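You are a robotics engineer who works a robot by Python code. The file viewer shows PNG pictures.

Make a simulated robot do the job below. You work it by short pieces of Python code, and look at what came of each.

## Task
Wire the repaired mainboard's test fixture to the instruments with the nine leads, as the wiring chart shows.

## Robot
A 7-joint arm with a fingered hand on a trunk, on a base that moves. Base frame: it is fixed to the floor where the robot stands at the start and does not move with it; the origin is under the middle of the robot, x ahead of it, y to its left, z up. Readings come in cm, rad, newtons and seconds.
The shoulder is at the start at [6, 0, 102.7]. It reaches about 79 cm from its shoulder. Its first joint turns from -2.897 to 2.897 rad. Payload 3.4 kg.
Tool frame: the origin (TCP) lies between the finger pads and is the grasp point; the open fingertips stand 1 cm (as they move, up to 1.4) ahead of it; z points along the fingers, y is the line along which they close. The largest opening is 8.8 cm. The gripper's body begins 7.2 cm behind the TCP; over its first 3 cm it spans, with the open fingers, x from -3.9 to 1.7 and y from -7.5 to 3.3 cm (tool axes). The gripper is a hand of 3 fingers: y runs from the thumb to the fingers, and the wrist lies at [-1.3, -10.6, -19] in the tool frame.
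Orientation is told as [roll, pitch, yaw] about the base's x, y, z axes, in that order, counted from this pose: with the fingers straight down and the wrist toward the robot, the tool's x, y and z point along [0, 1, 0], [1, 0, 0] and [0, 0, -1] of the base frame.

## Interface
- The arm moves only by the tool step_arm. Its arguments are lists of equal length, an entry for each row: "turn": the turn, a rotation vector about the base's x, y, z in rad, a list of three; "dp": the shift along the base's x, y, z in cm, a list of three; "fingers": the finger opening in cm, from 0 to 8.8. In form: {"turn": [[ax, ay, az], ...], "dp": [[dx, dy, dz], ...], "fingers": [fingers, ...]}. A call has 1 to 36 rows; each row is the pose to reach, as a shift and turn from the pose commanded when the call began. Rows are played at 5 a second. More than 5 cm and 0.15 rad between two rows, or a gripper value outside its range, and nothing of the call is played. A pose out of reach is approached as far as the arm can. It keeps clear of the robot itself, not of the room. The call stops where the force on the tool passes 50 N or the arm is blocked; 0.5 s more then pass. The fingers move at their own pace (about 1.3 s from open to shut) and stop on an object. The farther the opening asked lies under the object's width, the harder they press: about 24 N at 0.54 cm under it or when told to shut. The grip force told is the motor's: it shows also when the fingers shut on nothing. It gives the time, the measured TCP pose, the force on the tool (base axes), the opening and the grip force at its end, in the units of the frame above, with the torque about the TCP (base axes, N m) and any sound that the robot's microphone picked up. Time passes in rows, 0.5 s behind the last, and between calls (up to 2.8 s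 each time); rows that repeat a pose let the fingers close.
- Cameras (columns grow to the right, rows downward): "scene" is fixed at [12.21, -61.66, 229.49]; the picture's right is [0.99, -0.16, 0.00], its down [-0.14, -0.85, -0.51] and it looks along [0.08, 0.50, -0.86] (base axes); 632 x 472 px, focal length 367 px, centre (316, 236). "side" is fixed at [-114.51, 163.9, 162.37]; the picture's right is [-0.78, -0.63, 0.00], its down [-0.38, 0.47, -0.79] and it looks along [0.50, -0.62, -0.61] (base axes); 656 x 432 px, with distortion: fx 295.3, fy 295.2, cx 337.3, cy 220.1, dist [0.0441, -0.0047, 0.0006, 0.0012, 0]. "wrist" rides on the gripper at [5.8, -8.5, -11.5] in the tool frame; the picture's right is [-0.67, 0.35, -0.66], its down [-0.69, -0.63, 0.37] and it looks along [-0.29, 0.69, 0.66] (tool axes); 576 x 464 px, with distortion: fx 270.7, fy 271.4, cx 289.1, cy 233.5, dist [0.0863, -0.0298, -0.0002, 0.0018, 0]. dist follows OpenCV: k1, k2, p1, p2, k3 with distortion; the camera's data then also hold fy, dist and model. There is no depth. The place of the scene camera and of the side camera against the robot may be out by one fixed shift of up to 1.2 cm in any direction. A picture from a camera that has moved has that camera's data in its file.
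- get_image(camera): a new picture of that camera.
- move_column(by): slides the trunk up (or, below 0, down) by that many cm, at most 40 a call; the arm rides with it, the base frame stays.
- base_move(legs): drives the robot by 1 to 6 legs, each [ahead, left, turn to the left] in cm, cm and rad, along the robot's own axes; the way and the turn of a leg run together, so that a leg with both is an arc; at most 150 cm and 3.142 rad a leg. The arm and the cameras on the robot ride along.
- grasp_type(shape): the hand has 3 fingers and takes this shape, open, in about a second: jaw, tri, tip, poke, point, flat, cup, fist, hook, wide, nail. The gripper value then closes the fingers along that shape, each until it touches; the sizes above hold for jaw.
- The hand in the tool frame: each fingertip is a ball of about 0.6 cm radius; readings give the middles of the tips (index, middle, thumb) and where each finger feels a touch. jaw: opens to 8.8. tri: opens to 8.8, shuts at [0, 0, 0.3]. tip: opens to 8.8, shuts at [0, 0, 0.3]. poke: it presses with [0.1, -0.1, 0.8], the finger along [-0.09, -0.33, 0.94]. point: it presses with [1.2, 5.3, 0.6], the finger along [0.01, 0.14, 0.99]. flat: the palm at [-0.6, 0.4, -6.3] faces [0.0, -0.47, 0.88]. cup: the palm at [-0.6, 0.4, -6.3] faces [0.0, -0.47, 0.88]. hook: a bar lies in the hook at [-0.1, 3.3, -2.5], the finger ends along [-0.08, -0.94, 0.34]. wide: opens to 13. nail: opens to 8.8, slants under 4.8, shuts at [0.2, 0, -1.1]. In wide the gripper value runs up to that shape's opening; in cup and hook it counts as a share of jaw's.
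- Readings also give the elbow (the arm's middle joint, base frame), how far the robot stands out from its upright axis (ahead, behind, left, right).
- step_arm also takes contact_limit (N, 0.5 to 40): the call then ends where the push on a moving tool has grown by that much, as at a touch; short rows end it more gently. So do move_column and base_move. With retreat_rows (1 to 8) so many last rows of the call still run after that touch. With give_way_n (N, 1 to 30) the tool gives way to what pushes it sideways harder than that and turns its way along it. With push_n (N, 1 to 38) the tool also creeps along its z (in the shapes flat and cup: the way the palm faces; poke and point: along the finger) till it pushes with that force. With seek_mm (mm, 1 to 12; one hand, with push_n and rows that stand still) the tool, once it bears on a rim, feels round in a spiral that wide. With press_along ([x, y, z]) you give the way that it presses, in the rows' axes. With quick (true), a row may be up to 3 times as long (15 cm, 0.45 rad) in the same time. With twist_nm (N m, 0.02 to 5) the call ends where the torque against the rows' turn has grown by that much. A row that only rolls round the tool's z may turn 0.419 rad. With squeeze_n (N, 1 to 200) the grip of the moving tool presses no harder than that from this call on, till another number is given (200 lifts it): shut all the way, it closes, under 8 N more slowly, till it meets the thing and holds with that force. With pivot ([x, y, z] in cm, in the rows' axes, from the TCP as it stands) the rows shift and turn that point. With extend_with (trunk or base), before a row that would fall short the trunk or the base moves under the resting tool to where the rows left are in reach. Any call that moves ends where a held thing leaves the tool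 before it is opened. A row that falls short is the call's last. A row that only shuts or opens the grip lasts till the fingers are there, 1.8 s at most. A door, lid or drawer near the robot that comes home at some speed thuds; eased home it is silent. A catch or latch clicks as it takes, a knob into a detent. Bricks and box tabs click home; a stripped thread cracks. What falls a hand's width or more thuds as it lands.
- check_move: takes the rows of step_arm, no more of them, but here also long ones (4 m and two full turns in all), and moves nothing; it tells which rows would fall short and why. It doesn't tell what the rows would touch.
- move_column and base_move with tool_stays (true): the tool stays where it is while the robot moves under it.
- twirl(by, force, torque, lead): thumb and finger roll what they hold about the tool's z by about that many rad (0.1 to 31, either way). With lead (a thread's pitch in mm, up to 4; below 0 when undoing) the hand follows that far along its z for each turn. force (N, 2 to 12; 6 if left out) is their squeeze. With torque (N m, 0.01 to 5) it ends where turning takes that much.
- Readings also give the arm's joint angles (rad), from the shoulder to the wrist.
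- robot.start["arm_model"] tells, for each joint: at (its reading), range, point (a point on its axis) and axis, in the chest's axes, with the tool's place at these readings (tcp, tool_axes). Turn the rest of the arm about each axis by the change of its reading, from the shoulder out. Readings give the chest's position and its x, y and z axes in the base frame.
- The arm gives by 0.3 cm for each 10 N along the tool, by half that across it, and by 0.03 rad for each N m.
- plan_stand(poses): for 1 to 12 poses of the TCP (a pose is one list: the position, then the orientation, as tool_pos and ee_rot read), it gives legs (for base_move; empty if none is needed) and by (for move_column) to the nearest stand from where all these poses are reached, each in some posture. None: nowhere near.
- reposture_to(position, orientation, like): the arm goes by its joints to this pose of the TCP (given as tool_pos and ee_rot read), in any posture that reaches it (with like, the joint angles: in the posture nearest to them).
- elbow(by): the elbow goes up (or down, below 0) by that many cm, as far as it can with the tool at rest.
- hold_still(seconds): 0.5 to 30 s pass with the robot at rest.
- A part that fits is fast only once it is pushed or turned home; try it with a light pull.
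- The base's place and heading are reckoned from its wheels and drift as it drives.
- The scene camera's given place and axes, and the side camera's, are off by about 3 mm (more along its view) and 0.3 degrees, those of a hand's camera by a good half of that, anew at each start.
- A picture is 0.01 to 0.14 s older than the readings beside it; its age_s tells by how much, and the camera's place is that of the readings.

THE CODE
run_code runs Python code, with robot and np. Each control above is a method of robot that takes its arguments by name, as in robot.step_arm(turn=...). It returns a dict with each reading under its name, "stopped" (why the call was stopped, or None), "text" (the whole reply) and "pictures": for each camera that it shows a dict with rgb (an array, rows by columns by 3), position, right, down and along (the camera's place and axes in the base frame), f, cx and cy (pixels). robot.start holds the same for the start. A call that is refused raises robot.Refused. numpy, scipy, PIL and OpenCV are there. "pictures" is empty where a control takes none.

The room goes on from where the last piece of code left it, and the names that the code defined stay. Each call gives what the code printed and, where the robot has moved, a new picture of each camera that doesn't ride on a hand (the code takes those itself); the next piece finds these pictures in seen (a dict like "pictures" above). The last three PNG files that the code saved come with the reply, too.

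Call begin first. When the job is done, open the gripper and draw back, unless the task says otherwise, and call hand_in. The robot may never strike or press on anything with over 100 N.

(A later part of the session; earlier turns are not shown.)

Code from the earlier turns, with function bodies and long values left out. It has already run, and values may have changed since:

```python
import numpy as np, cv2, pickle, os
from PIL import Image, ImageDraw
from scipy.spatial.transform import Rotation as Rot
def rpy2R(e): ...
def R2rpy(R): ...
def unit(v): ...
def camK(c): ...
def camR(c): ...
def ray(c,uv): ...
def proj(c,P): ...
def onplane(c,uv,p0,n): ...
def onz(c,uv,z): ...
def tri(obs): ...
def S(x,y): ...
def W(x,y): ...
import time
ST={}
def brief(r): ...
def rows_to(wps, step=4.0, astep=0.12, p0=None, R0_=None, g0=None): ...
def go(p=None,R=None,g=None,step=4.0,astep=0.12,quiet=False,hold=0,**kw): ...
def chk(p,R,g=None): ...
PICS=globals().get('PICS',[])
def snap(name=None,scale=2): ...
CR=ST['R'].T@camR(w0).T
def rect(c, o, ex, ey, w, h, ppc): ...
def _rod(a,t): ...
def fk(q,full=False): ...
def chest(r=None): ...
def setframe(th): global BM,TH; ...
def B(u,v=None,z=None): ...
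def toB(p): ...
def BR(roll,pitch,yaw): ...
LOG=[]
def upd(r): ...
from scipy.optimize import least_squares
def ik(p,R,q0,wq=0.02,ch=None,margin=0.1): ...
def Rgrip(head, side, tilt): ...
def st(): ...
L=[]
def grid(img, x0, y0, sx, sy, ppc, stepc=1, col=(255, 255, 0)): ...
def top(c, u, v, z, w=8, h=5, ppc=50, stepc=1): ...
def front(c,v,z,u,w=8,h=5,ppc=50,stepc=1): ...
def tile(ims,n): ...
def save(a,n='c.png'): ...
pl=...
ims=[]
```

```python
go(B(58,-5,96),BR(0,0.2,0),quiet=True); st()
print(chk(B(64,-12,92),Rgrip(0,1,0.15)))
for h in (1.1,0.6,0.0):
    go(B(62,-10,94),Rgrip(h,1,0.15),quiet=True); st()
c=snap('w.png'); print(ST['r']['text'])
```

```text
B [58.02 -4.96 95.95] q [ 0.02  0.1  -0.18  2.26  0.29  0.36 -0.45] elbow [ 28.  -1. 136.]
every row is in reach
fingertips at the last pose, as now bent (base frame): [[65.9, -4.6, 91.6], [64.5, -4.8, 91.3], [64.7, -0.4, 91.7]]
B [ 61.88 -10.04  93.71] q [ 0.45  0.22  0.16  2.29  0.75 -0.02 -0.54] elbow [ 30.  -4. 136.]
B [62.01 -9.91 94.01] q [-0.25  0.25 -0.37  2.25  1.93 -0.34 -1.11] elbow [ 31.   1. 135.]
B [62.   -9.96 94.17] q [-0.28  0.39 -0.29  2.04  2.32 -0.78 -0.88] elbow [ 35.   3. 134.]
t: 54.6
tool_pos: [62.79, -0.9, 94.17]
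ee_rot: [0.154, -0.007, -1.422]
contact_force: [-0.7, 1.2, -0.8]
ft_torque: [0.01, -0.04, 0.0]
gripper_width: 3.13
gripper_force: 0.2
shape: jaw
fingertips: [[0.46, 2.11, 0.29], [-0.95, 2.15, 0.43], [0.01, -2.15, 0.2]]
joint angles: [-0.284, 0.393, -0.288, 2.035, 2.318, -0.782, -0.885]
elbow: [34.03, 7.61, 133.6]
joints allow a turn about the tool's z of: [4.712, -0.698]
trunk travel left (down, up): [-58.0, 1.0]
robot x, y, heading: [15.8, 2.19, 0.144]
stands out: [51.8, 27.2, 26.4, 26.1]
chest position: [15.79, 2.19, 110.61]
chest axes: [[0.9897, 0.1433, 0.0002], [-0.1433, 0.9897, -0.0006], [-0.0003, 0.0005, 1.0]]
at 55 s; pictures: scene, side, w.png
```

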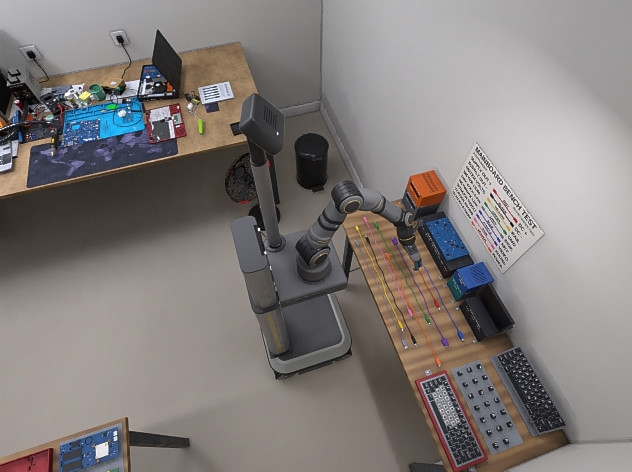

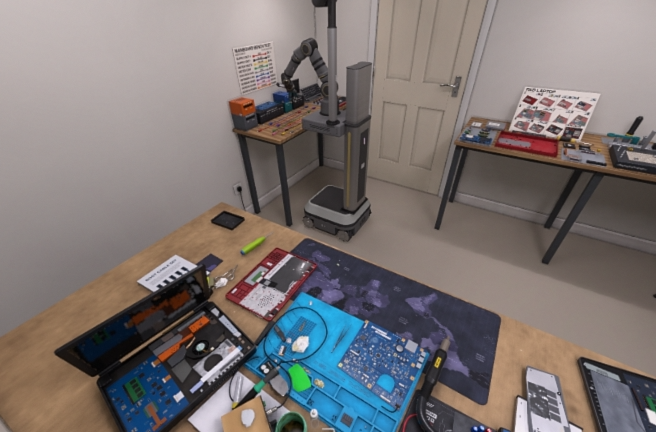

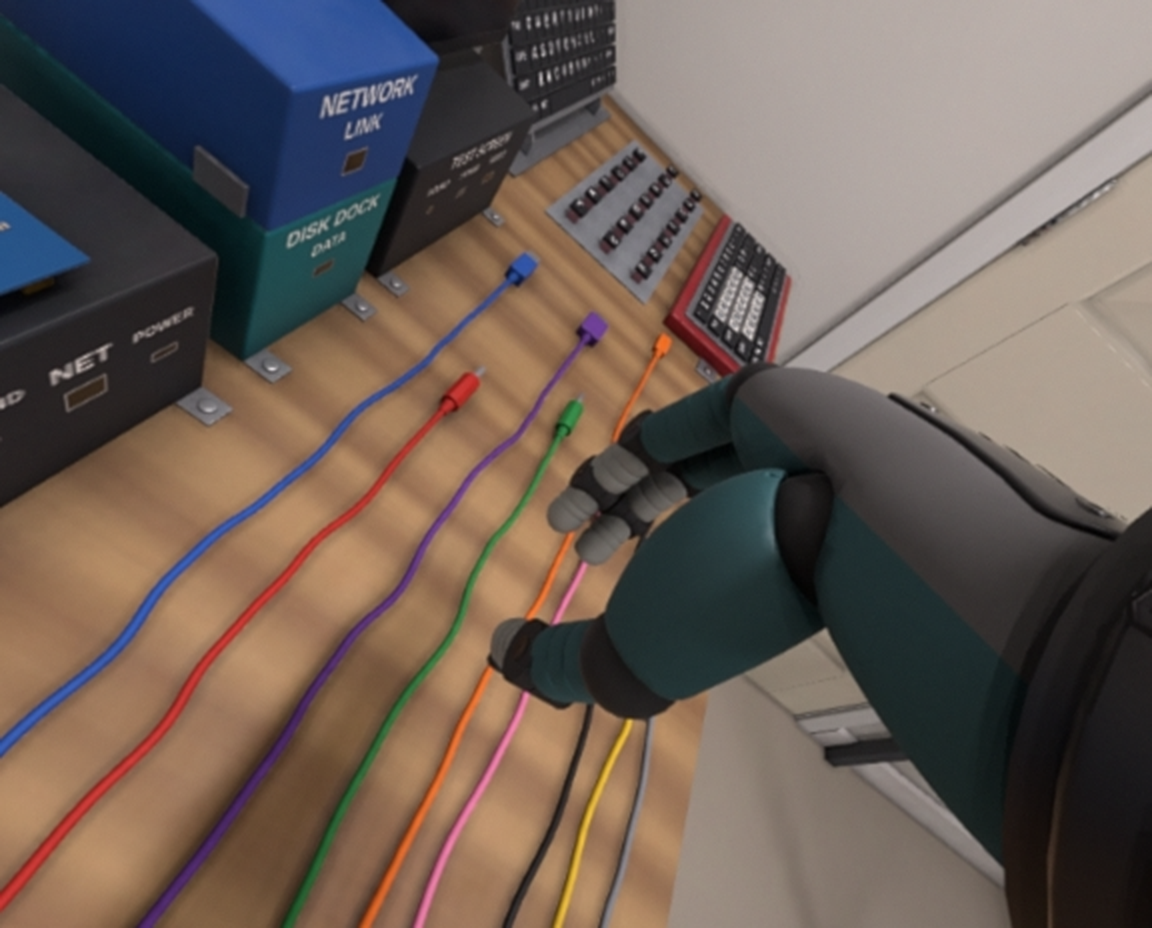

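```python
L=[]
for (u,v,z,h,t) in [(66,-14,88,0,0.5),(68,-24,88,0,0.5),(68,-36,88,0,0.5),(64,-40,90,0.5,0.6),(64,-28,88,0.5,0.6),(66,-16,88,0.6,0.5),(68,-6,87,0,0.3),(66,2,88,0.5,0.6),(67,8,88,0,0.5),(66,18,89,0,0.5),(66,20,96,0.3,0.5)]:
    t_=chk(B(u,v,z),Rgrip(h,1,t))
    if 'every row' not in t_: print('skip',v,t_[:200]); continue
    go(B(u,v,z),Rgrip(h,1,t),hold=3,quiet=True); st()
    L.append(snap())
save(tile([c['rgb'] for c in L],3),'w.png')
print([c['id'] for c in L])
```

```text
B [ 66.21 -14.06  87.97] q [-0.53  0.74 -0.69  2.09  1.72 -0.24  0.05] elbow [ 40.   8. 128.]
B [ 67.93 -24.14  87.88] q [-0.26  0.85 -0.7   1.91  1.25 -0.1   0.36] elbow [ 43.   3. 126.]
B [ 67.99 -35.73  87.93] q [ 0.23  0.9  -0.49  1.63  0.96 -0.04  0.36] elbow [ 43.  -7. 125.]
B [ 64.09 -39.99  90.17] q [1.43 0.97 0.68 1.57 0.02 0.04 0.05] elbow [ 27. -23. 123.]
B [ 63.84 -28.19  87.95] q [ 1.37  0.84  0.7   2.    0.1  -0.31  0.1 ] elbow [ 28. -21. 126.]
B [ 66.03 -16.    88.15] q [ 0.99  0.66  0.61  2.17  0.47 -0.44 -0.01] elbow [ 33. -14. 129.]
B [67.89 -5.97 86.87] q [ 0.36  0.79  0.57  1.85  1.67 -1.04 -0.33] elbow [ 42.  -6. 127.]
B [66.03  2.09 88.  ] q [ 0.39  0.64  0.6   2.28  0.89 -0.84  0.24] elbow [ 39.  -5. 130.]
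B [67.03  8.07 87.94] q [ 0.07  0.86  0.67  1.84  1.63 -1.26  0.07] elbow [ 44.   0. 125.]
B [65.96 18.01 88.9 ] q [-0.14  0.98  0.74  1.61  1.71 -1.45  0.06] elbow [ 44.   5. 123.]
B [66.03 19.87 96.14] q [-0.04  0.74  0.85  1.78  1.69 -1.33 -0.17] elbow [ 41.   3. 129.]
[22, 23, 24, 25, 26, 27, 28, 29, 30, 31, 32]
at 72 s; pictures: scene, side, w.png
```

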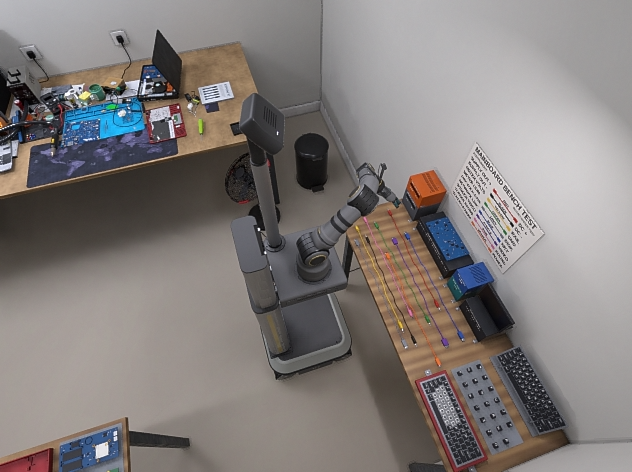

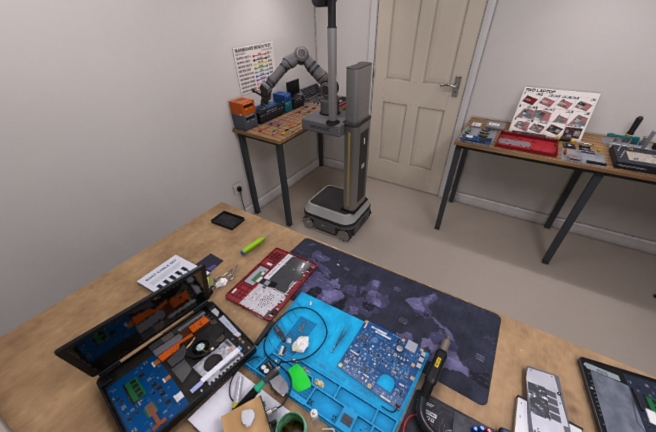

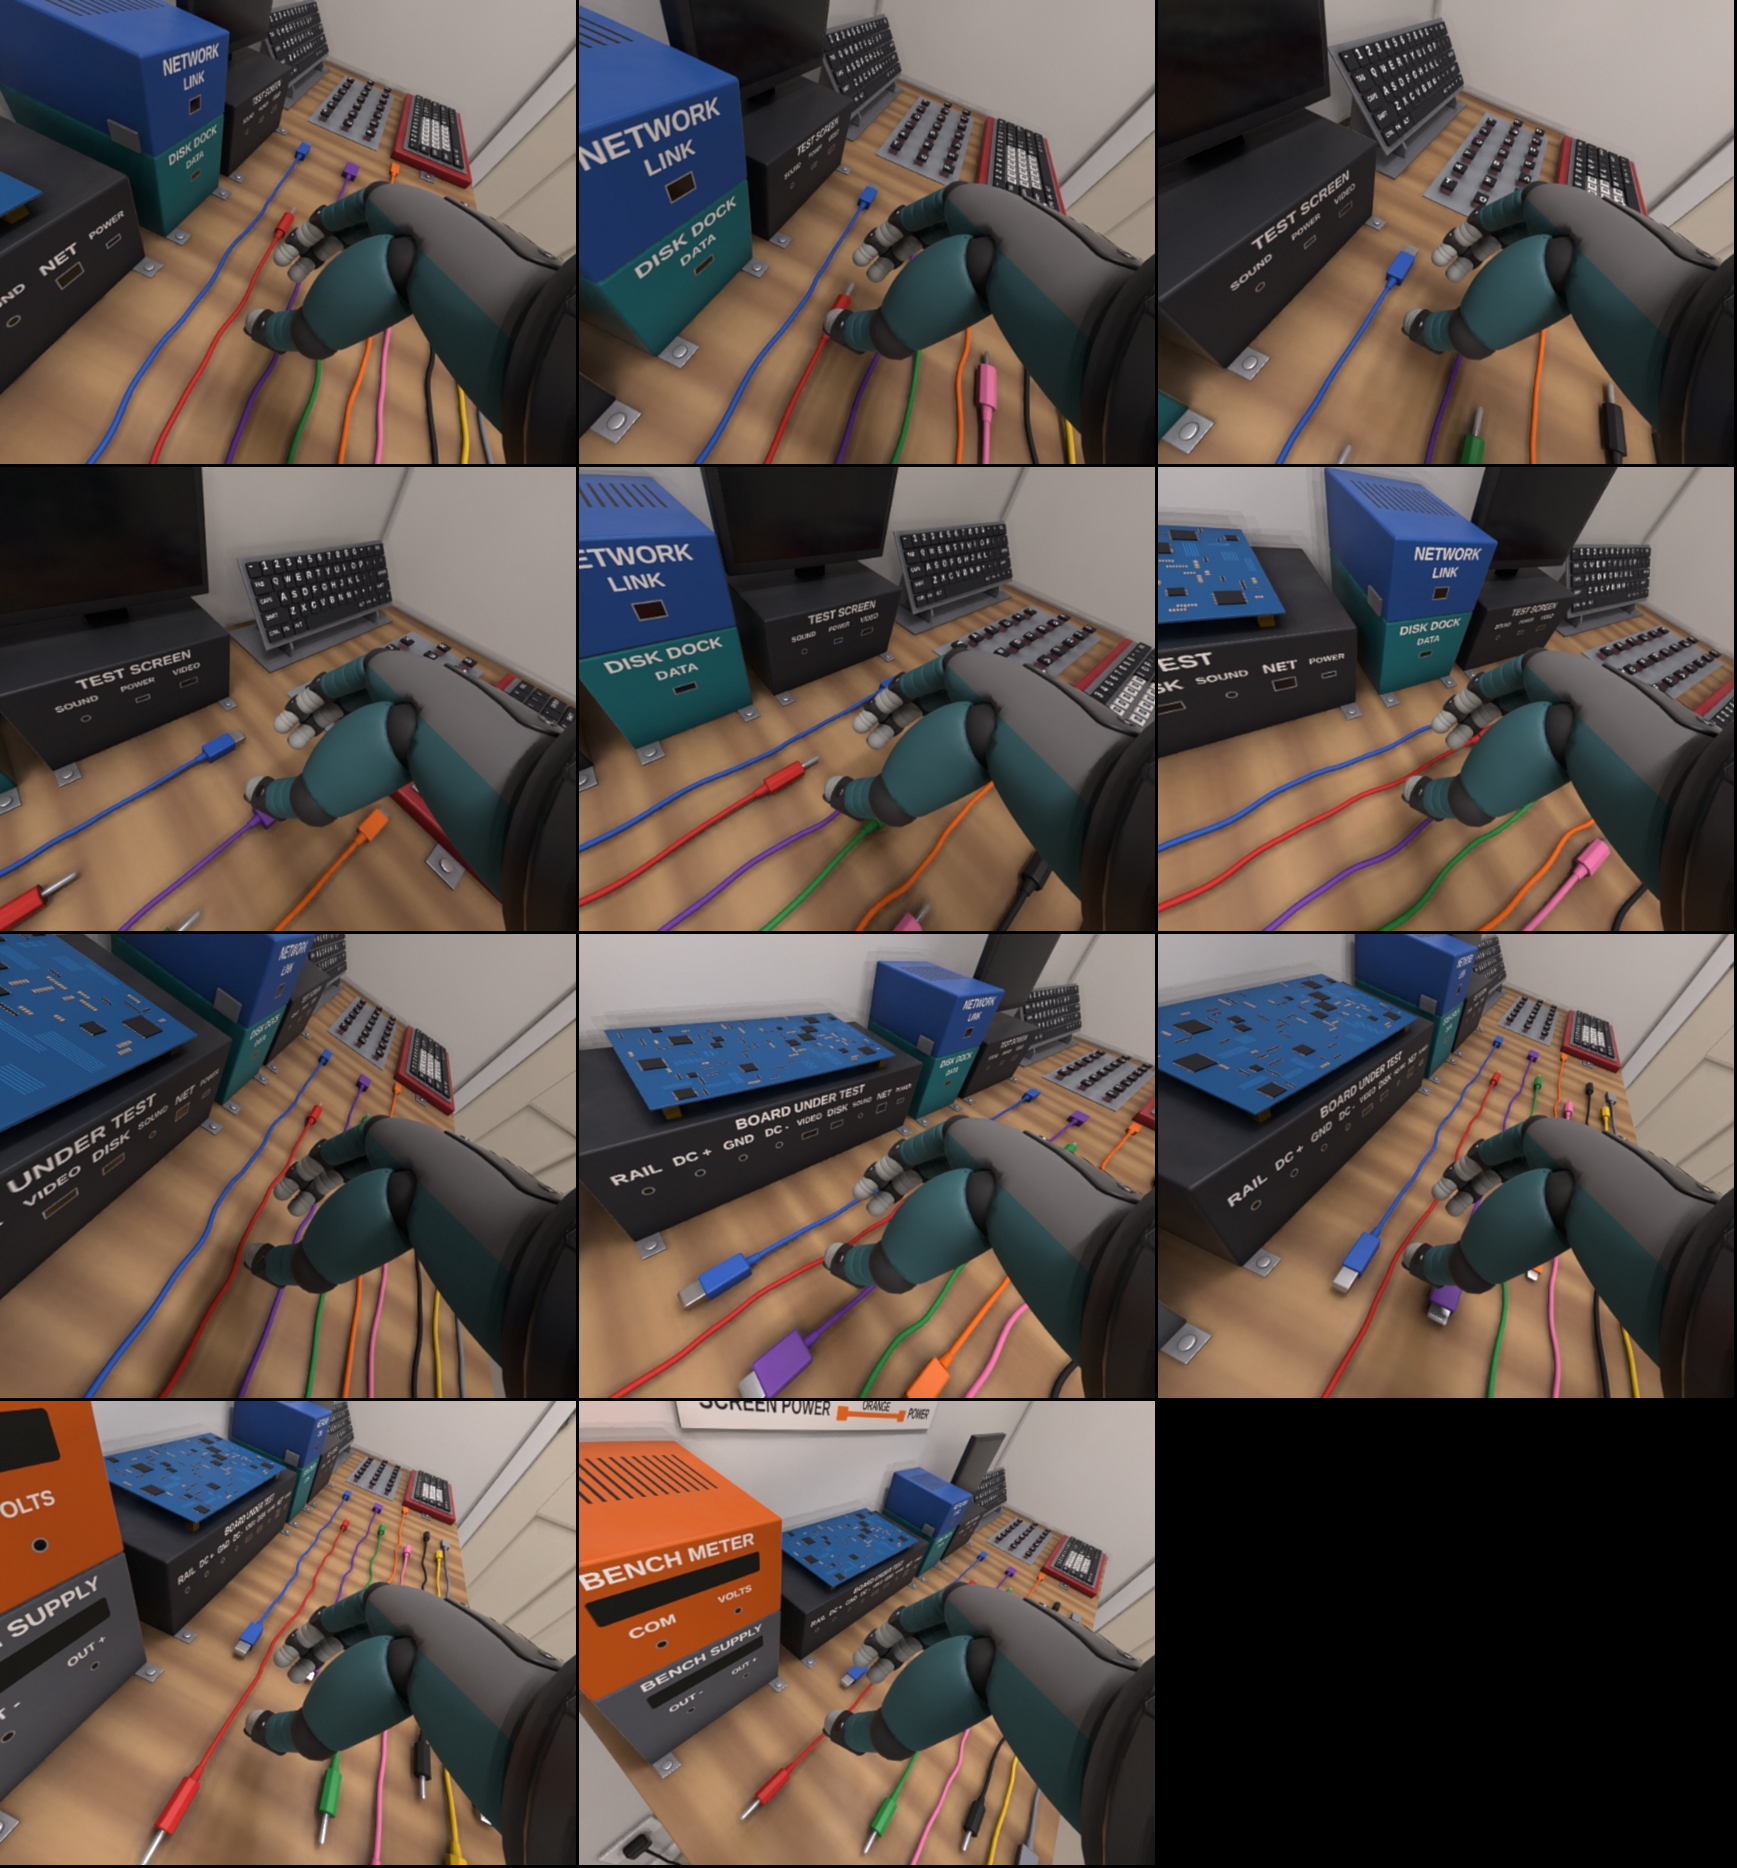

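```python
CP=np.mean([r['chest position'] for r in LOG if r['chest position'][2]>110],0); CA=chest()[1]
print(CP, np.std([r['chest position'] for r in LOG if r['chest position'][2]>110],0))
for c in PICS[8:]:
    a,b=fk(c['q']); a=CA@a+CP; b=CA@b
    print(c['id'],b.T@(c['position']-a),Rot.from_matrix(CR.T@b.T@camR(c).T).as_rotvec()*1000, (a-c['tp']).round(2))
hm=np.ones((464,576),np.uint8)
cv2.fillPoly(hm,[np.array([(262,255),(285,220),(325,195),(385,172),(450,190),(576,245),(576,464),(490,464),(470,400),(410,340),(330,372),(265,410),(205,412),(205,365),(236,335),(238,300)])],0)
def valid(c,P):
    uv=proj(c,P); ok=(uv[...,0]>3)&(uv[...,0]<572)&(uv[...,1]>3)&(uv[...,1]<460)
    m=c.get('mask',hm)
    return ok&(m[np.clip(uv[...,1].astype(int),0,463),np.clip(uv[...,0].astype(int),0,575)]>0)
ims=[front(PICS[2],22,90,77.4,16,22,30),front(PICS[4],4,85,77.4,20,8,30),front(PICS[5],-8,85,77.4,20,8,30),front(PICS[26],-23,87.5,77.4,12,16,30),front(PICS[25],-37,85,77.4,20,9,30),front(PICS[29],0,85,77.4,20,9,30)]
save(tile(ims,3))
```

```text
[ 15.763   2.161 110.669] [0.02  0.05  0.074]
8 [  5.911  -8.67  -11.57 ] [ 3.33  -1.381 -1.16 ] [ 0.18  0.03 -0.  ]
9 [  5.911  -8.67  -11.57 ] [ 3.363 -1.381 -1.127] [ 0.18  0.03 -0.  ]
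10 [  5.901  -8.671 -11.57 ] [ 3.363 -1.381 -1.127] [ 0.18  0.03 -0.  ]
11 [  5.901  -8.671 -11.57 ] [ 3.353 -1.381 -1.097] [ 0.18  0.03 -0.  ]
12 [  5.901  -8.671 -11.57 ] [ 3.363 -1.381 -1.127] [ 0.18  0.03 -0.  ]
13 [  5.901  -8.671 -11.57 ] [ 3.363 -1.381 -1.127] [ 0.18  0.03 -0.  ]
14 [  5.901  -8.671 -11.57 ] [ 3.353 -1.381 -1.097] [ 0.18  0.03 -0.  ]
15 [  5.901  -8.671 -11.57 ] [ 3.363 -1.381 -1.127] [ 0.18  0.03 -0.  ]
16 [  5.977  -8.554 -11.575] [ 3.137 -0.123 -2.235] [ 0.21 -0.05 -0.14]
17 [  6.138  -8.415 -11.352] [ 3.067 -1.937 -0.797] [ 0.23 -0.04 -0.02]
18 [  5.96   -8.547 -11.57 ] [ 3.189 -1.617 -0.286] [ 0.12 -0.18 -0.07]
19 [  6.06   -8.616 -11.451] [ 6.152 -0.176  0.386] [ 0.22 -0.16  0.  ]
20 [  6.107  -8.683 -11.511] [3.375 0.263 3.577] [ 0.12  0.08 -0.13]
21 [  5.663  -8.723 -11.55 ] [ 2.84  -1.802  0.276] [ 0.21 -0.07 -0.  ]
22 [  5.84   -8.685 -11.69 ] [ 2.511 -3.383  2.077] [ 0.04 -0.07 -0.06]
23 [  5.899  -8.749 -11.702] [ 3.437 -1.775  1.655] [ 0.1   0.06 -0.02]
24 [  5.867  -8.682 -11.798] [ 0.712 -3.723  0.763] [ 0.03 -0.14 -0.01]
25 [  5.777  -8.588 -11.707] [ 2.438 -0.719  2.123] [ 0.05 -0.02 -0.05]
26 [  5.798  -8.624 -11.659] [ 2.349 -1.374  2.414] [ 0.12  0.07 -0.15]
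27 [  5.738  -8.596 -11.623] [ 4.085 -0.958  0.264] [ 0.1   0.01 -0.09]
28 [  5.806  -8.732 -11.712] [ 1.648 -0.276  0.935] [0.13 0.03 0.02]
29 [  5.795  -8.586 -11.506] [ 3.652 -1.436 -0.124] [ 0.17 -0.05  0.03]
30 [  5.757  -8.733 -11.558] [1.199 0.292 1.654] [ 0.16 -0.17  0.11]
31 [  5.598  -8.66  -11.62 ] [ 2.792 -1.721  0.623] [ 0.11 -0.11 -0.  ]
32 [  5.889  -8.727 -11.777] [3.946 0.227 2.49 ] [ 0.13 -0.09  0.  ]
at 72 s; pictures: c.png
```

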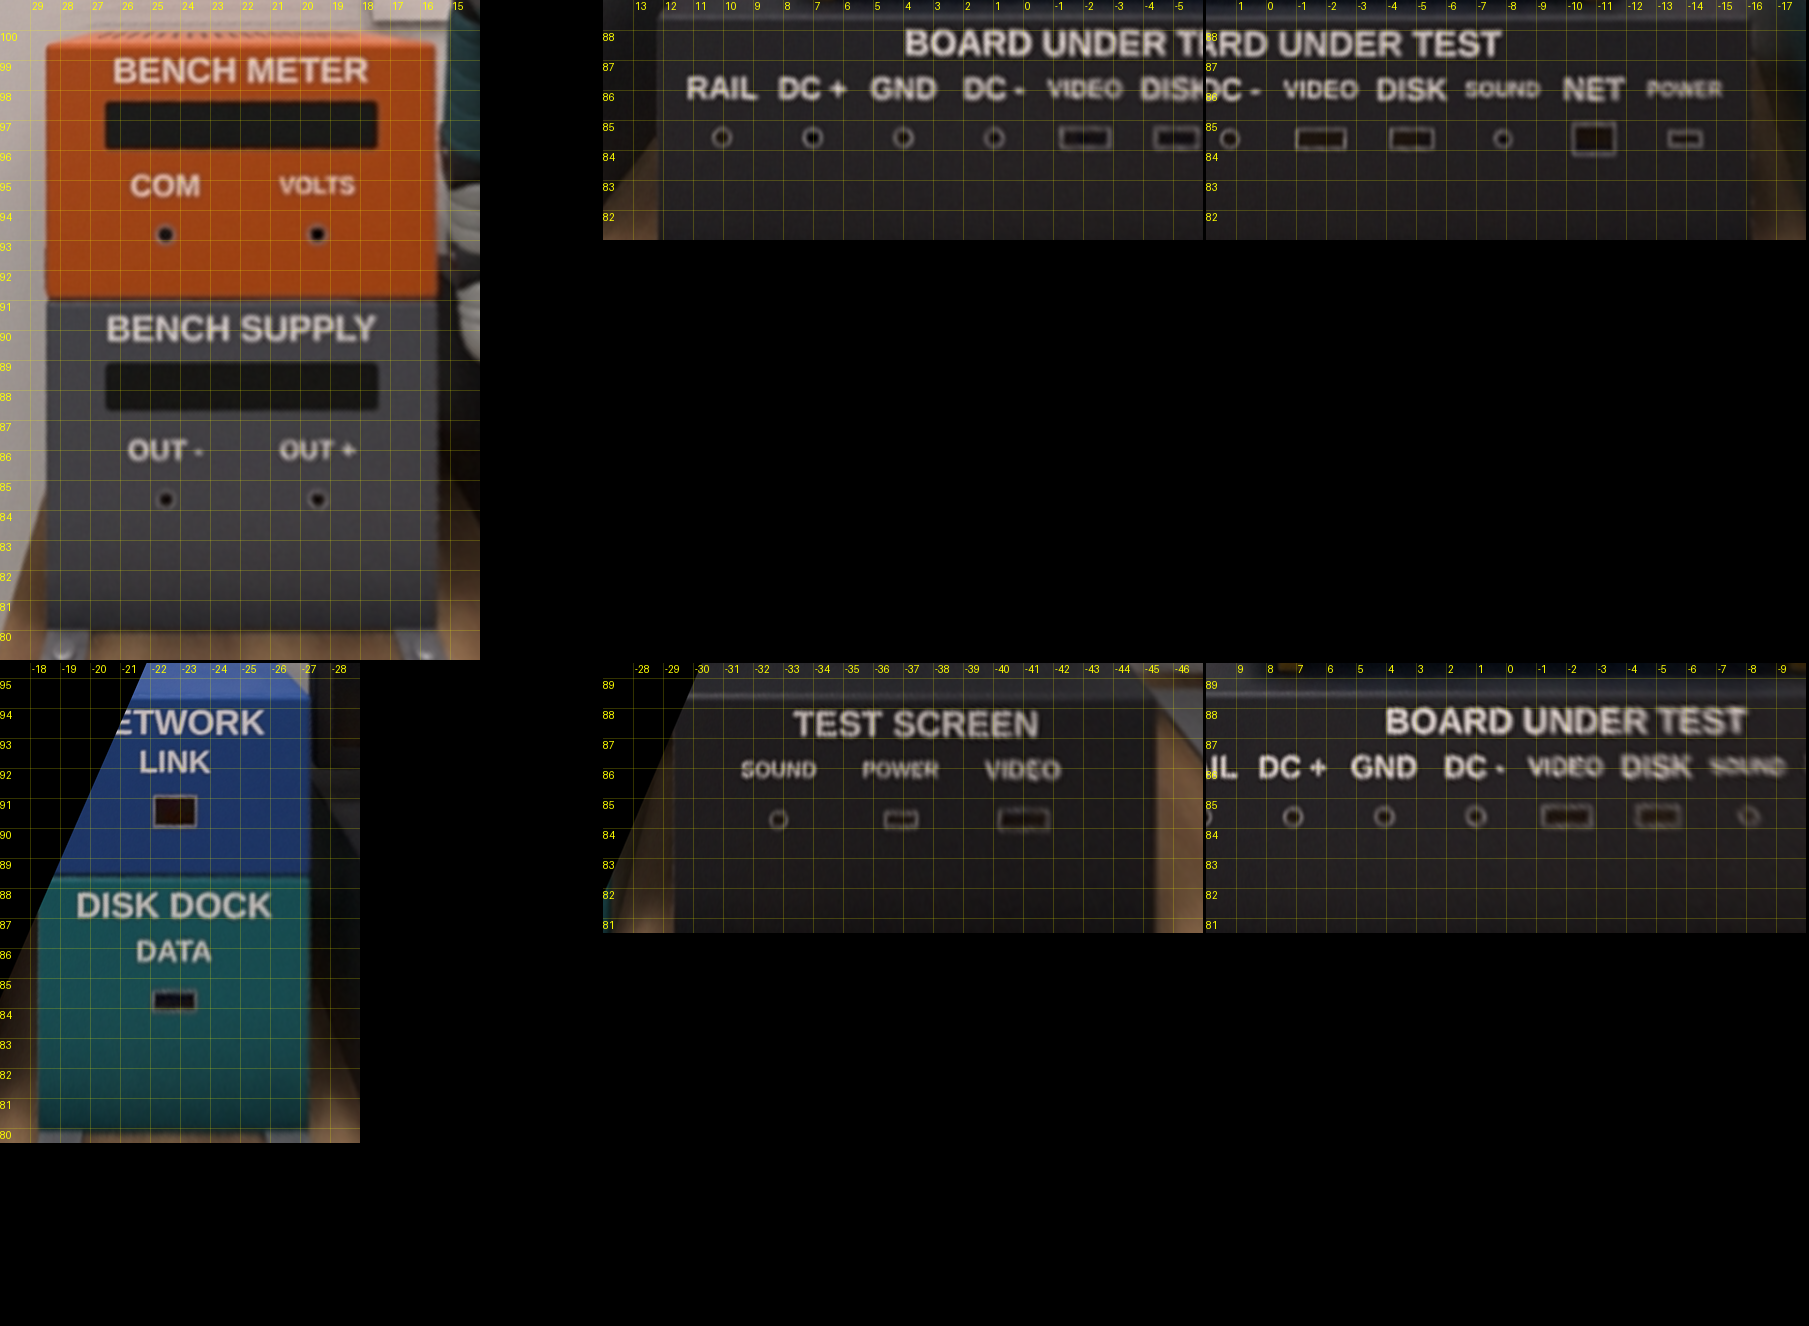

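```python
lib5=r'''
from scipy.sparse import lil_matrix
EX=np.array([0,-1.,0]); EYF=np.array([0,0,-1.]); EYT=np.array([-1.,0,0])
def bcam(c):
    # camera in bench frame from the reported pose
    d=dict(c); d['position']=toB(c['position']); M=camR(c)@BM
    d['right'],d['down'],d['along']=M; return d
def setpose(c,pos,M):
    d=dict(c); d['position']=np.array(pos); d['right'],d['down'],d['along']=M; return d
def gray(c):
    if 'gray' not in c: c['gray']=c['rgb'].astype(np.float32).mean(2)
    return c['gray']
PPC=24
def pgrid(P,ey,w,h):
    nx=int(round(w*PPC));ny=int(round(h*PPC))
    X,Y=np.meshgrid((np.arange(nx)-(nx-1)/2)/PPC,(np.arange(ny)-(ny-1)/2)/PPC)
    return P+X[...,None]*EX+Y[...,None]*ey
def patch(c,P,ey,w,h):
    uv=proj(c,pgrid(P,ey,w,h)).astype(np.float32)
    return cv2.remap(gray(c),uv[...,0],uv[...,1],cv2.INTER_CUBIC)
def resol(c,P,ey):
    a=proj(c,np.array([P,P+.1*EX,P+.1*ey])); J=np.array([a[1]-a[0],a[2]-a[0]]).T*10
    return np.linalg.svd(J)[1],J
def visible(c,l,pad=0):
    P=l['P'];ey=l['ey']; n=np.cross(EX,ey)
    if np.dot(P-c['position'],n)<0.8: return False
    g=np.array([P+a*EX*(l['w']/2+pad)+b*ey*(l['h']/2+pad) for a in(-1,0,1) for b in(-1,0,1)])
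    return valid(c,g).all()
def match(c,l,rad=0.5,minres=2.5):
    if not visible(c,l): return None
    s,J=resol(c,l['P'],l['ey'])
    if s[1]<minres: return None
    T=l['T']
    # blur the template as this view blurs it
    C=np.linalg.inv(J.T@J)*(0.75*PPC)**2-l['C']; w_,V=np.linalg.eigh(C); C=V@np.diag(np.maximum(w_,0.1))@V.T
    k=np.mgrid[-12:13,-12:13][::-1].reshape(2,-1); ker=np.exp(-.5*np.einsum('in,ij,jn->n',k,np.linalg.inv(C),k)).reshape(25,25)
    T=cv2.filter2D(T,-1,(ker/ker.sum()).astype(np.float32),borderType=cv2.BORDER_REPLICATE)
    n=int(round(rad*PPC))
    I=patch(c,l['P'],l['ey'],l['w']+2*n/PPC,l['h']+2*n/PPC)
    M=cv2.matchTemplate(I,T,cv2.TM_CCOEFF_NORMED); j,i=np.unravel_index(M.argmax(),M.shape)
    if i in(0,M.shape[1]-1) or j in(0,M.shape[0]-1): return None
    m=M[j-1:j+2,i-1:i+2].astype(float); g=np.array([m[1,2]-m[1,0],m[2,1]-m[0,1]])/2
    hxy=(m[2,2]+m[0,0]-m[0,2]-m[2,0])/4
    H=np.array([[m[1,2]+m[1,0]-2*m[1,1],hxy],[hxy,m[2,1]+m[0,1]-2*m[1,1]]])
    try: d=np.clip(-np.linalg.solve(H,g),-1,1)
    except Exception: return None
    sh=(np.array([i,j])+d-n)/PPC
    return proj(c,l['P']+sh[0]*EX+sh[1]*l['ey']),float(M.max()),sh
def settemplate(l,cams):
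    best=None
    for c in cams:
        if visible(c,l):
            s,J=resol(c,l['P'],l['ey']); sc=s[1]
            if best is None or sc>best[0]: best=(sc,c,J)
    if best is None: return False
    l['T']=patch(best[1],l['P'],l['ey'],l['w'],l['h']); l['ref']=best[1]['id']; l['C']=np.linalg.inv(best[2].T@best[2])*(0.75*PPC)**2; l['res']=best[0]
    return True
'''
open('lib5.py','w').write(lib5); exec(lib5)
SOCK={'OUT-':(24.5,84.37),'OUT+':(19.45,84.37),'COM':(24.5,93.2),'VOLTS':(19.45,93.2),
'RAIL':(10.05,84.4),'DC+':(7.05,84.4),'GND':(4.05,84.4),'DC-':(1.05,84.4),'VIDEO':(-1.95,84.4),'DISK':(-4.95,84.4),'SOUND':(-7.95,84.4),'NET':(-10.95,84.4),'POWER':(-13.95,84.4),
'DATA':(-22.8,84.3),'LINK':(-22.8,90.6),'sSOUND':(-32.85,84.3),'sPOWER':(-36.9,84.3),'sVIDEO':(-41,84.3)}
LM={}
def addlm(n,P,ey,w,h): LM[n]=dict(P=np.array(P,float),ey=ey,w=round(w*PPC)/PPC,h=round(h*PPC)/PPC,name=n)
for k,(v,z) in SOCK.items():
    addlm('s_'+k,(77.4,v,z),EYF,2.2 if k in('VIDEO','DISK','NET','POWER','DATA','LINK','sPOWER','sVIDEO') else 1.3,1.5 if k in('NET','LINK') else 1.25)
    addlm('l_'+k,(77.4,v,z+1.62),EYF,2.9,1.25)
for i,(v,z) in enumerate([(25,98.6),(22,98.6),(19,98.6),(25.3,90),(22,90),(18.8,90),(2.7,87.6),(-0.5,87.6),(-3.5,87.6),(-6.6,87.6),(-21,87.45),(-24.5,87.45),(-21.2,93.5),(-24.4,93.5),(-34.5,87.45),(-37,87.45),(-39.7,87.45)]):
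    addlm('t%d'%i,(77.4,v,z),EYF,3.0,1.3)
for i,(v,z) in enumerate([(26.2,96.85),(17.7,96.85),(26.2,88.1),(17.7,88.1)]): addlm('d%d'%i,(77.4,v,z),EYF,1.5,2.1)
CAMS={c['id']:bcam(c) for c in PICS[1:] if c['id'] not in (7,9,10,11,12,13,14,15)}
save(tile([top(CAMS and PICS[29],84,-2,90,26,16,25),top(PICS[1],84,-2,90,26,16,25),top(PICS[32],84,-2,90,26,16,25),top(PICS[30],84,-2,90,26,16,25),top(PICS[18],76,20,80.3,26,8,25),top(PICS[26],76,-30,80.3,26,8,25),top(PICS[22],76,-25,80.3,26,8,25),top(PICS[25],76,-37,80.3,26,8,25)],2))
```

```text
at 72 s; pictures: c.png
```

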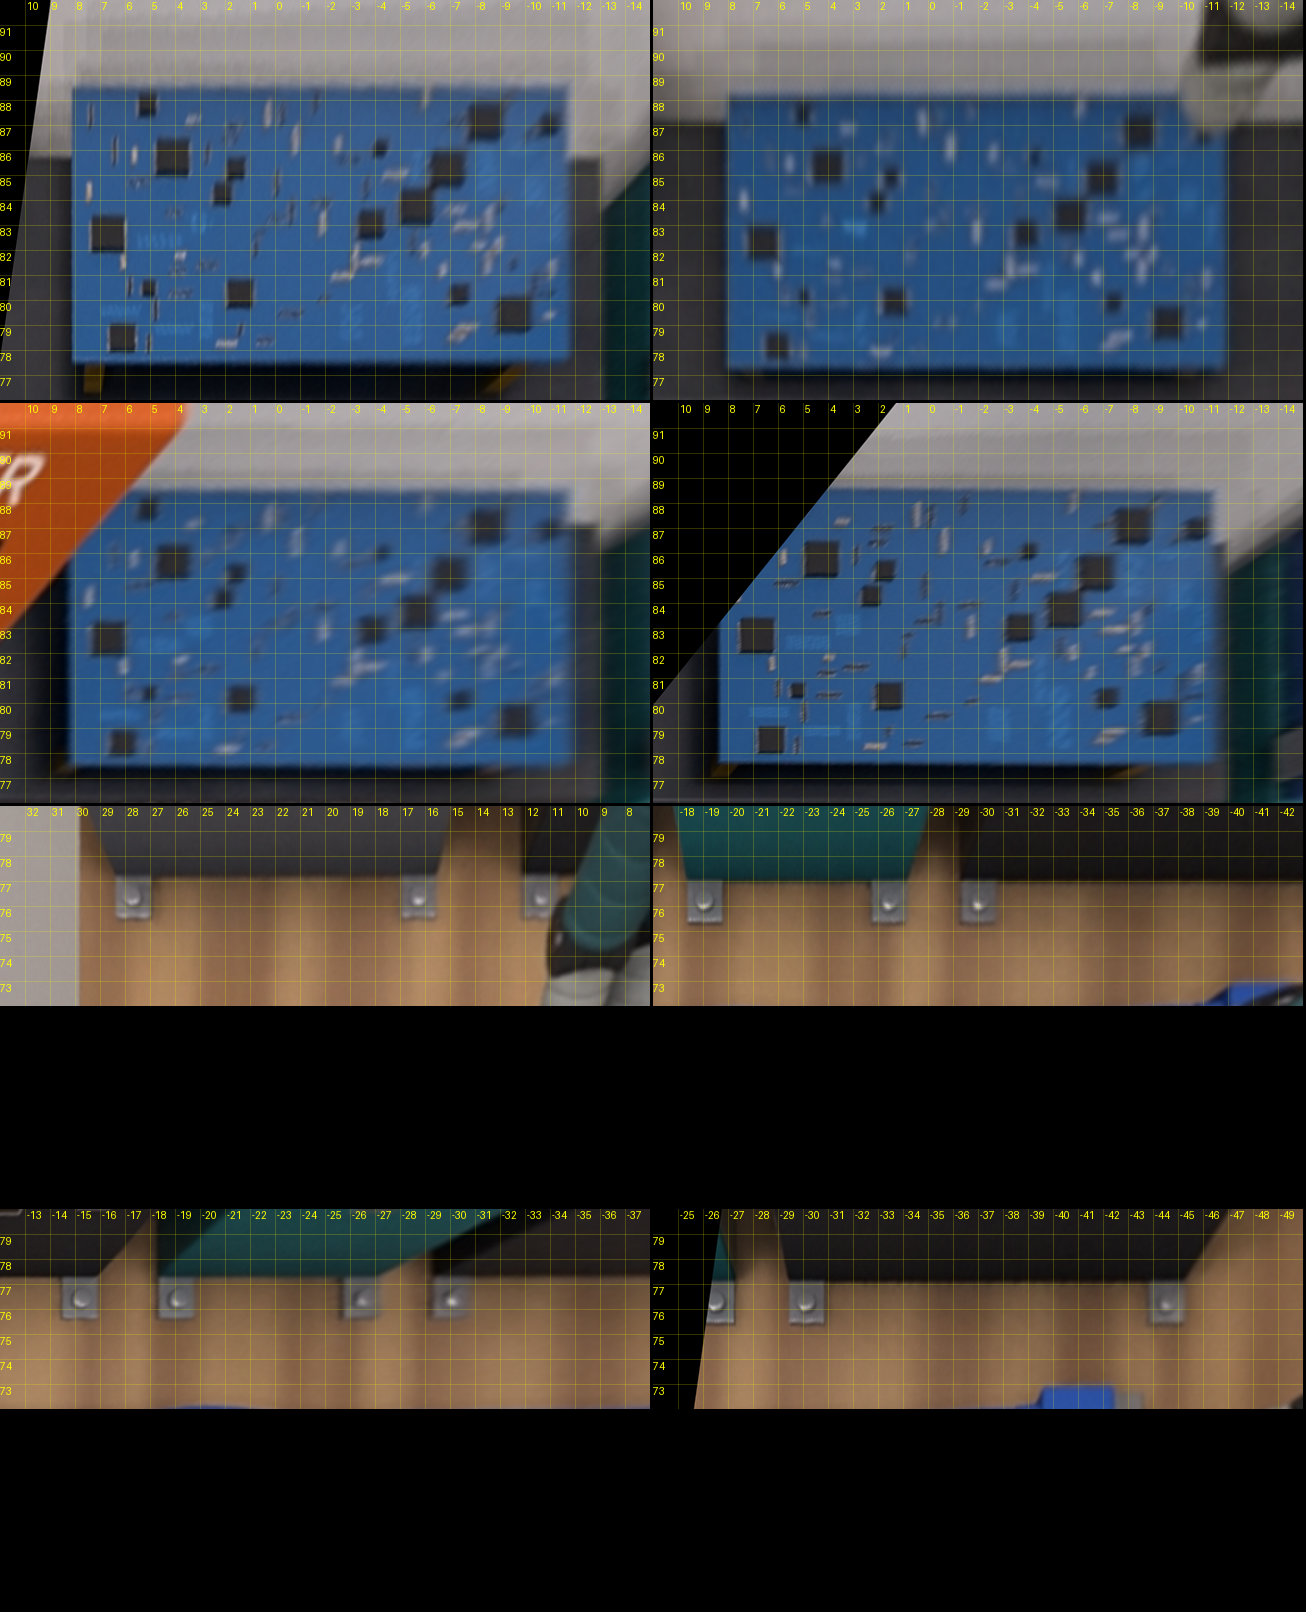

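```python
for i,(u,v) in enumerate([(82.9,6.7),(78.8,6.1),(85.9,4.1),(85,1.9),(80.5,1.4),(83.2,-3.7),(83.9,-5.6),(85.5,-6.8),(87.3,-8.4),(79.6,-9.6),(80.4,-7.4),(80.7,5.1)]):
    addlm('p%d'%i,(u+0.15,v,89.7),EYT,2.2 if i not in(10,11) else 1.5,2.2 if i not in(10,11) else 1.5)
for i,v in enumerate([27.85,16.45,11.55,-15.3,-19.1,-26.4,-30,-44.5]): addlm('b%d'%i,(76.4,v,80.15),EYT,2.2,2.2)
def moved(c,x):
    M=camR(c); return setpose(c,c['position']+M.T@x[:3],Rot.from_rotvec(x[3:]).as_matrix().T@M)
def observe(cams,rad):
    obs=[]
    for n,l in LM.items():
        if 'T' not in l: continue
        for i,c in cams.items():
            m=match(c,l,rad)
            if m and m[1]>0.72: obs.append((i,n,m[0],m[1]))
    return obs
def ba(C0,obs,sp=0.09,sr=0.0018):
    ids=sorted(C0); names=sorted({o[1] for o in obs}); ii={k:j for j,k in enumerate(ids)}; nn={k:j for j,k in enumerate(names)}
    P0=np.array([LM[n]['P'] for n in names]); byc={i:[o for o in obs if o[0]==i] for i in ids}
    fr=np.array([LM[n]['ey'] is EYF for n in names]); pc=np.array([n[0]=='p' for n in names]); bk=np.array([n[0]=='b' for n in names])
    def unpack(x): return x[:6],x[6:12],x[12:12+6*len(ids)].reshape(-1,6),P0+x[12+6*len(ids):].reshape(-1,3)
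    def f(x,out=False):
        he,pl,d,P=unpack(x); r=[]
        for i in ids:
            if byc[i]:
                c=moved(moved(C0[i],d[ii[i]]),he)
                e=(proj(c,P[[nn[o[1]] for o in byc[i]]])-np.array([o[2] for o in byc[i]]))/0.25
                r.append((e/(1+(e**2).sum(1,keepdims=True)/4)**.25).ravel())
        ro=np.concatenate(r)
        if out: return ro
        return np.r_[ro,(d/np.array([sp]*3+[sr]*3)).ravel(),he/np.array([.2]*3+[.004]*3),(P-P0).ravel()/1.0,
            (P[fr,0]-77.4-pl[0]-pl[1]*P[fr,1]/100)/0.02,(P[pc,2]-89.7-pl[2])/0.03,(P[bk,2]-80.15-pl[3])/0.05,pl/1.0]
    s=least_squares(f,np.zeros(12+6*len(ids)+3*len(names)),x_scale='jac',max_nfev=8)
    he,pl,d,P=unpack(s.x); ro=f(s.x,True)
    print('n',len(obs),'rms px',np.sqrt((ro**2).mean())*.25,'he',he[:3],he[3:]*1000,'plane',pl,'dstd',d.std(0)[:3],d.std(0)[3:]*1000)
    return {i:moved(moved(C0[i],d[ii[i]]),he) for i in ids},dict(zip(names,P)),he,pl
C0=CAMS; cams=dict(C0)
t0=time.time()
for it in range(2):
    for l in LM.values(): settemplate(l,cams.values())
    obs=observe(cams,0.55 if it==0 else 0.3)
    cams,PP,he,pl=ba(C0,obs)
    for n in PP: LM[n]['P']=PP[n]
    print(time.time()-t0)
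print({i:sum(o[0]==i for o in obs) for i in C0})
```

```text
n 594 rms px 0.25740001581270316 he [-0.024 -0.017  0.063] [ 0.28  -0.677  0.026] plane [-0.018  0.013  0.047  0.028  0.    -0.   ] dstd [0.045 0.031 0.046] [1.105 1.299 1.389]
25.20560598373413
n 661 rms px 0.15200575932865137 he [-0.026 -0.018  0.069] [ 0.56  -0.466  0.025] plane [-0.038  0.045  0.101  0.016  0.    -0.   ] dstd [0.051 0.036 0.059] [1.052 1.364 1.128]
50.26542568206787
{1: 46, 2: 29, 3: 27, 4: 34, 5: 32, 6: 23, 8: 42, 16: 30, 17: 21, 18: 13, 19: 23, 20: 27, 21: 20, 22: 24, 23: 20, 24: 11, 25: 11, 26: 20, 27: 26, 28: 25, 29: 44, 30: 35, 31: 35, 32: 43}
at 72 s; pictures: none, as the robot has not moved
```

```python
for it in range(1):
    for l in LM.values(): settemplate(l,cams.values())
    obs=observe(cams,0.25)
    cams,PP,he,pl=ba(C0,obs)
    for n in PP: LM[n]['P']=PP[n]
for l in LM.values(): settemplate(l,cams.values())
CP0=np.mean([r['chest position'] for r in LOG if r['chest position'][2]<105 and r['t']>6 and r['t']<19],0)
rows=[]
for i,c in cams.items():
    a,b=fk(c['q']); a=toB(CA@a+(CP if i>=8 else CP0)); b=BM.T@CA@b
    x=np.r_[b.T@(c['position']-a),Rot.from_matrix(CR.T@b.T@camR(c).T).as_rotvec()*1000]
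    a=toB(c['tp']); b=BM.T@c['tR']
    y=np.r_[b.T@(c['position']-a),Rot.from_matrix(CR.T@b.T@camR(c).T).as_rotvec()*1000]
    rows.append(np.r_[x,y]); print(i,x.round(2),y.round(2))
rows=np.array(rows); print(rows.mean(0),rows.std(0))
def mosaic(P,w,h,ppc=60,ey=EYF):
    X,Y=np.meshgrid((np.arange(int(w*ppc))+.5)/ppc-w/2,(np.arange(int(h*ppc))+.5)/ppc-h/2)
    G=P+X[...,None]*EX+Y[...,None]*ey; acc=0;ws=0
    for c in cams.values():
        if np.dot(P-c['position'],np.cross(EX,ey))<1 or not valid(c,G[::10,::10]).all(): continue
        s,_=resol(c,P,ey); uv=proj(c,G).astype(np.float32); wt=s[1]**4
        acc=acc+wt*cv2.remap(c['rgb'].astype(np.float32),uv[...,0],uv[...,1],cv2.INTER_CUBIC); ws+=wt
    return acc/ws
ims=[];SK={}
for k in SOCK:
    P=LM['s_'+k]['P'].copy(); m=mosaic(P,2.6,2.0); g=m.mean(2).astype(np.float32)
    T=g[::-1,::-1][15:-15,15:-15].copy(); M=cv2.matchTemplate(g,T,cv2.TM_CCOEFF_NORMED); j,i=np.unravel_index(M.argmax(),M.shape)
    sh=(np.array([i,j])-15)/2/60; SK[k]=P+sh[0]*EX+sh[1]*EYF; print(k,SK[k],M.max().round(2))
    m=mosaic(SK[k],2.6,2.0,110); m=np.clip(m/np.percentile(m,99.8)*255,0,255).astype(np.uint8); ims.append(grid(m,1.3,1.0,-1,-1,110,0.5))
save(tile(ims,6))
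```

```text
n 677 rms px 0.11980665889042377 he [-0.027 -0.018  0.067] [ 0.68  -0.317  0.211] plane [-0.056  0.052  0.142  0.018 -0.    -0.   ] dstd [0.052 0.04  0.078] [1.028 1.342 0.937]
1 [  5.96  -8.54 -11.58   5.37   0.94   4.34] [  5.92  -8.5  -11.51   5.09  -1.48   3.03]
2 [  6.09  -8.41 -11.61   5.72  -3.54   1.2 ] [  6.    -8.33 -11.5    3.95  -4.01   0.23]
3 [  6.06  -8.4  -11.44   4.92  -0.96   2.14] [  5.93  -8.32 -11.46   6.04  -4.38   0.72]
4 [  6.01  -8.41 -11.51   5.97  -1.31   1.36] [  6.    -8.28 -11.48   5.33  -2.42   1.38]
5 [  6.02  -8.42 -11.39   2.68  -1.32   1.25] [  5.99  -8.22 -11.42   3.3   -1.44   0.41]
6 [  6.02  -8.35 -11.38   3.91  -2.2    0.34] [  5.9   -8.35 -11.43   2.97  -3.5    1.83]
8 [  5.94  -8.55 -11.53   5.25  -1.24   0.2 ] [  5.98  -8.36 -11.52   3.86   0.65   1.08]
16 [  6.04  -8.47 -11.48   4.62  -1.94  -0.68] [  5.98  -8.19 -11.41  -0.42  -3.32  -0.73]
17 [  6.14  -8.43 -11.35   3.6   -1.47  -0.15] [  6.07  -8.23 -11.39   4.39  -0.01   1.2 ]
18 [  6.1   -8.5  -11.47   5.93  -4.28  -1.07] [  5.9   -8.38 -11.44   5.83  -5.59  -0.9 ]
19 [  6.13  -8.56 -11.38   7.73  -1.48   0.19] [  5.97  -8.34 -11.46   4.8   -1.65   0.79]
20 [  6.1   -8.57 -11.44   4.39   0.27   2.84] [  6.15  -8.38 -11.38   3.2   -2.23   0.14]
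21 [  5.68  -8.57 -11.49   4.37  -1.22   1.47] [  5.9   -8.44 -11.47   1.9   -2.18  -0.03]
22 [  5.82  -8.55 -11.53   2.94  -2.95   1.99] [  5.83  -8.49 -11.44   3.4   -0.96   1.01]
23 [  5.84  -8.49 -11.52   4.79  -0.7    2.71] [  5.93  -8.52 -11.46   3.99  -1.46   1.  ]
24 [  5.86  -8.5  -11.65   3.11  -3.67   1.52] [  5.9   -8.36 -11.62   1.83  -1.27   1.98]
25 [  5.77  -8.48 -11.63   3.88  -0.47   3.52] [  5.76  -8.43 -11.58   3.95  -0.88   1.19]
26 [  5.82  -8.46 -11.58   5.44  -0.81   3.44] [  5.83  -8.44 -11.38   5.19  -2.01   2.24]
27 [  5.81  -8.5  -11.49   5.31  -2.03   1.55] [  5.86  -8.42 -11.38   3.57  -1.83  -0.08]
28 [  5.82  -8.58 -11.54   2.61  -1.09   0.04] [  5.95  -8.57 -11.54   1.61  -2.39   0.43]
29 [  5.8   -8.59 -11.41   2.96  -1.78  -0.35] [  5.91  -8.45 -11.38   2.88  -2.15  -0.66]
30 [  5.75  -8.62 -11.44   2.26   0.05   0.15] [  5.93  -8.42 -11.47   1.51  -0.49  -0.3 ]
31 [  5.77  -8.67 -11.6    4.5   -3.77   2.23] [  5.88  -8.53 -11.56   2.46  -2.72   1.05]
32 [  5.94  -8.66 -11.58   4.26  -2.71   2.25] [  6.05  -8.5  -11.55   1.56  -2.02   0.71]
[  5.928  -8.512 -11.501   4.439  -1.653   1.354   5.938  -8.394 -11.467   3.426  -2.073   0.739] [0.137 0.082 0.083 1.282 1.294 1.396 0.082 0.099 0.066 1.55  1.363 0.945]
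OUT- [77.351 24.703 84.386] 0.61
OUT+ [77.337 19.677 84.37 ] 0.78
COM [77.347 24.667 93.158] 0.58
VOLTS [77.339 19.748 93.469] 0.01
RAIL [77.339 10.169 84.396] 0.99
DC+ [77.332  7.149 84.399] 0.99
GND [77.33   4.132 84.409] 0.99
DC- [77.332  1.076 84.409] 0.81
VIDEO [77.33  -1.891 84.402] 0.99
DISK [77.322 -4.909 84.422] 0.98
SOUND [77.317 -7.989 84.495] 0.27
NET [ 77.327 -10.956  84.416] 0.77
POWER [ 77.319 -13.929  84.427] 0.99
DATA [ 77.314 -22.955  84.447] 0.99
LINK [ 77.302 -22.962  90.681] 0.99
sSOUND [ 77.305 -32.968  84.443] 0.99
sPOWER [ 77.316 -37.007  84.426] 0.99
sVIDEO [ 77.325 -41.053  84.418] 0.97
at 72 s; pictures: c.png
```

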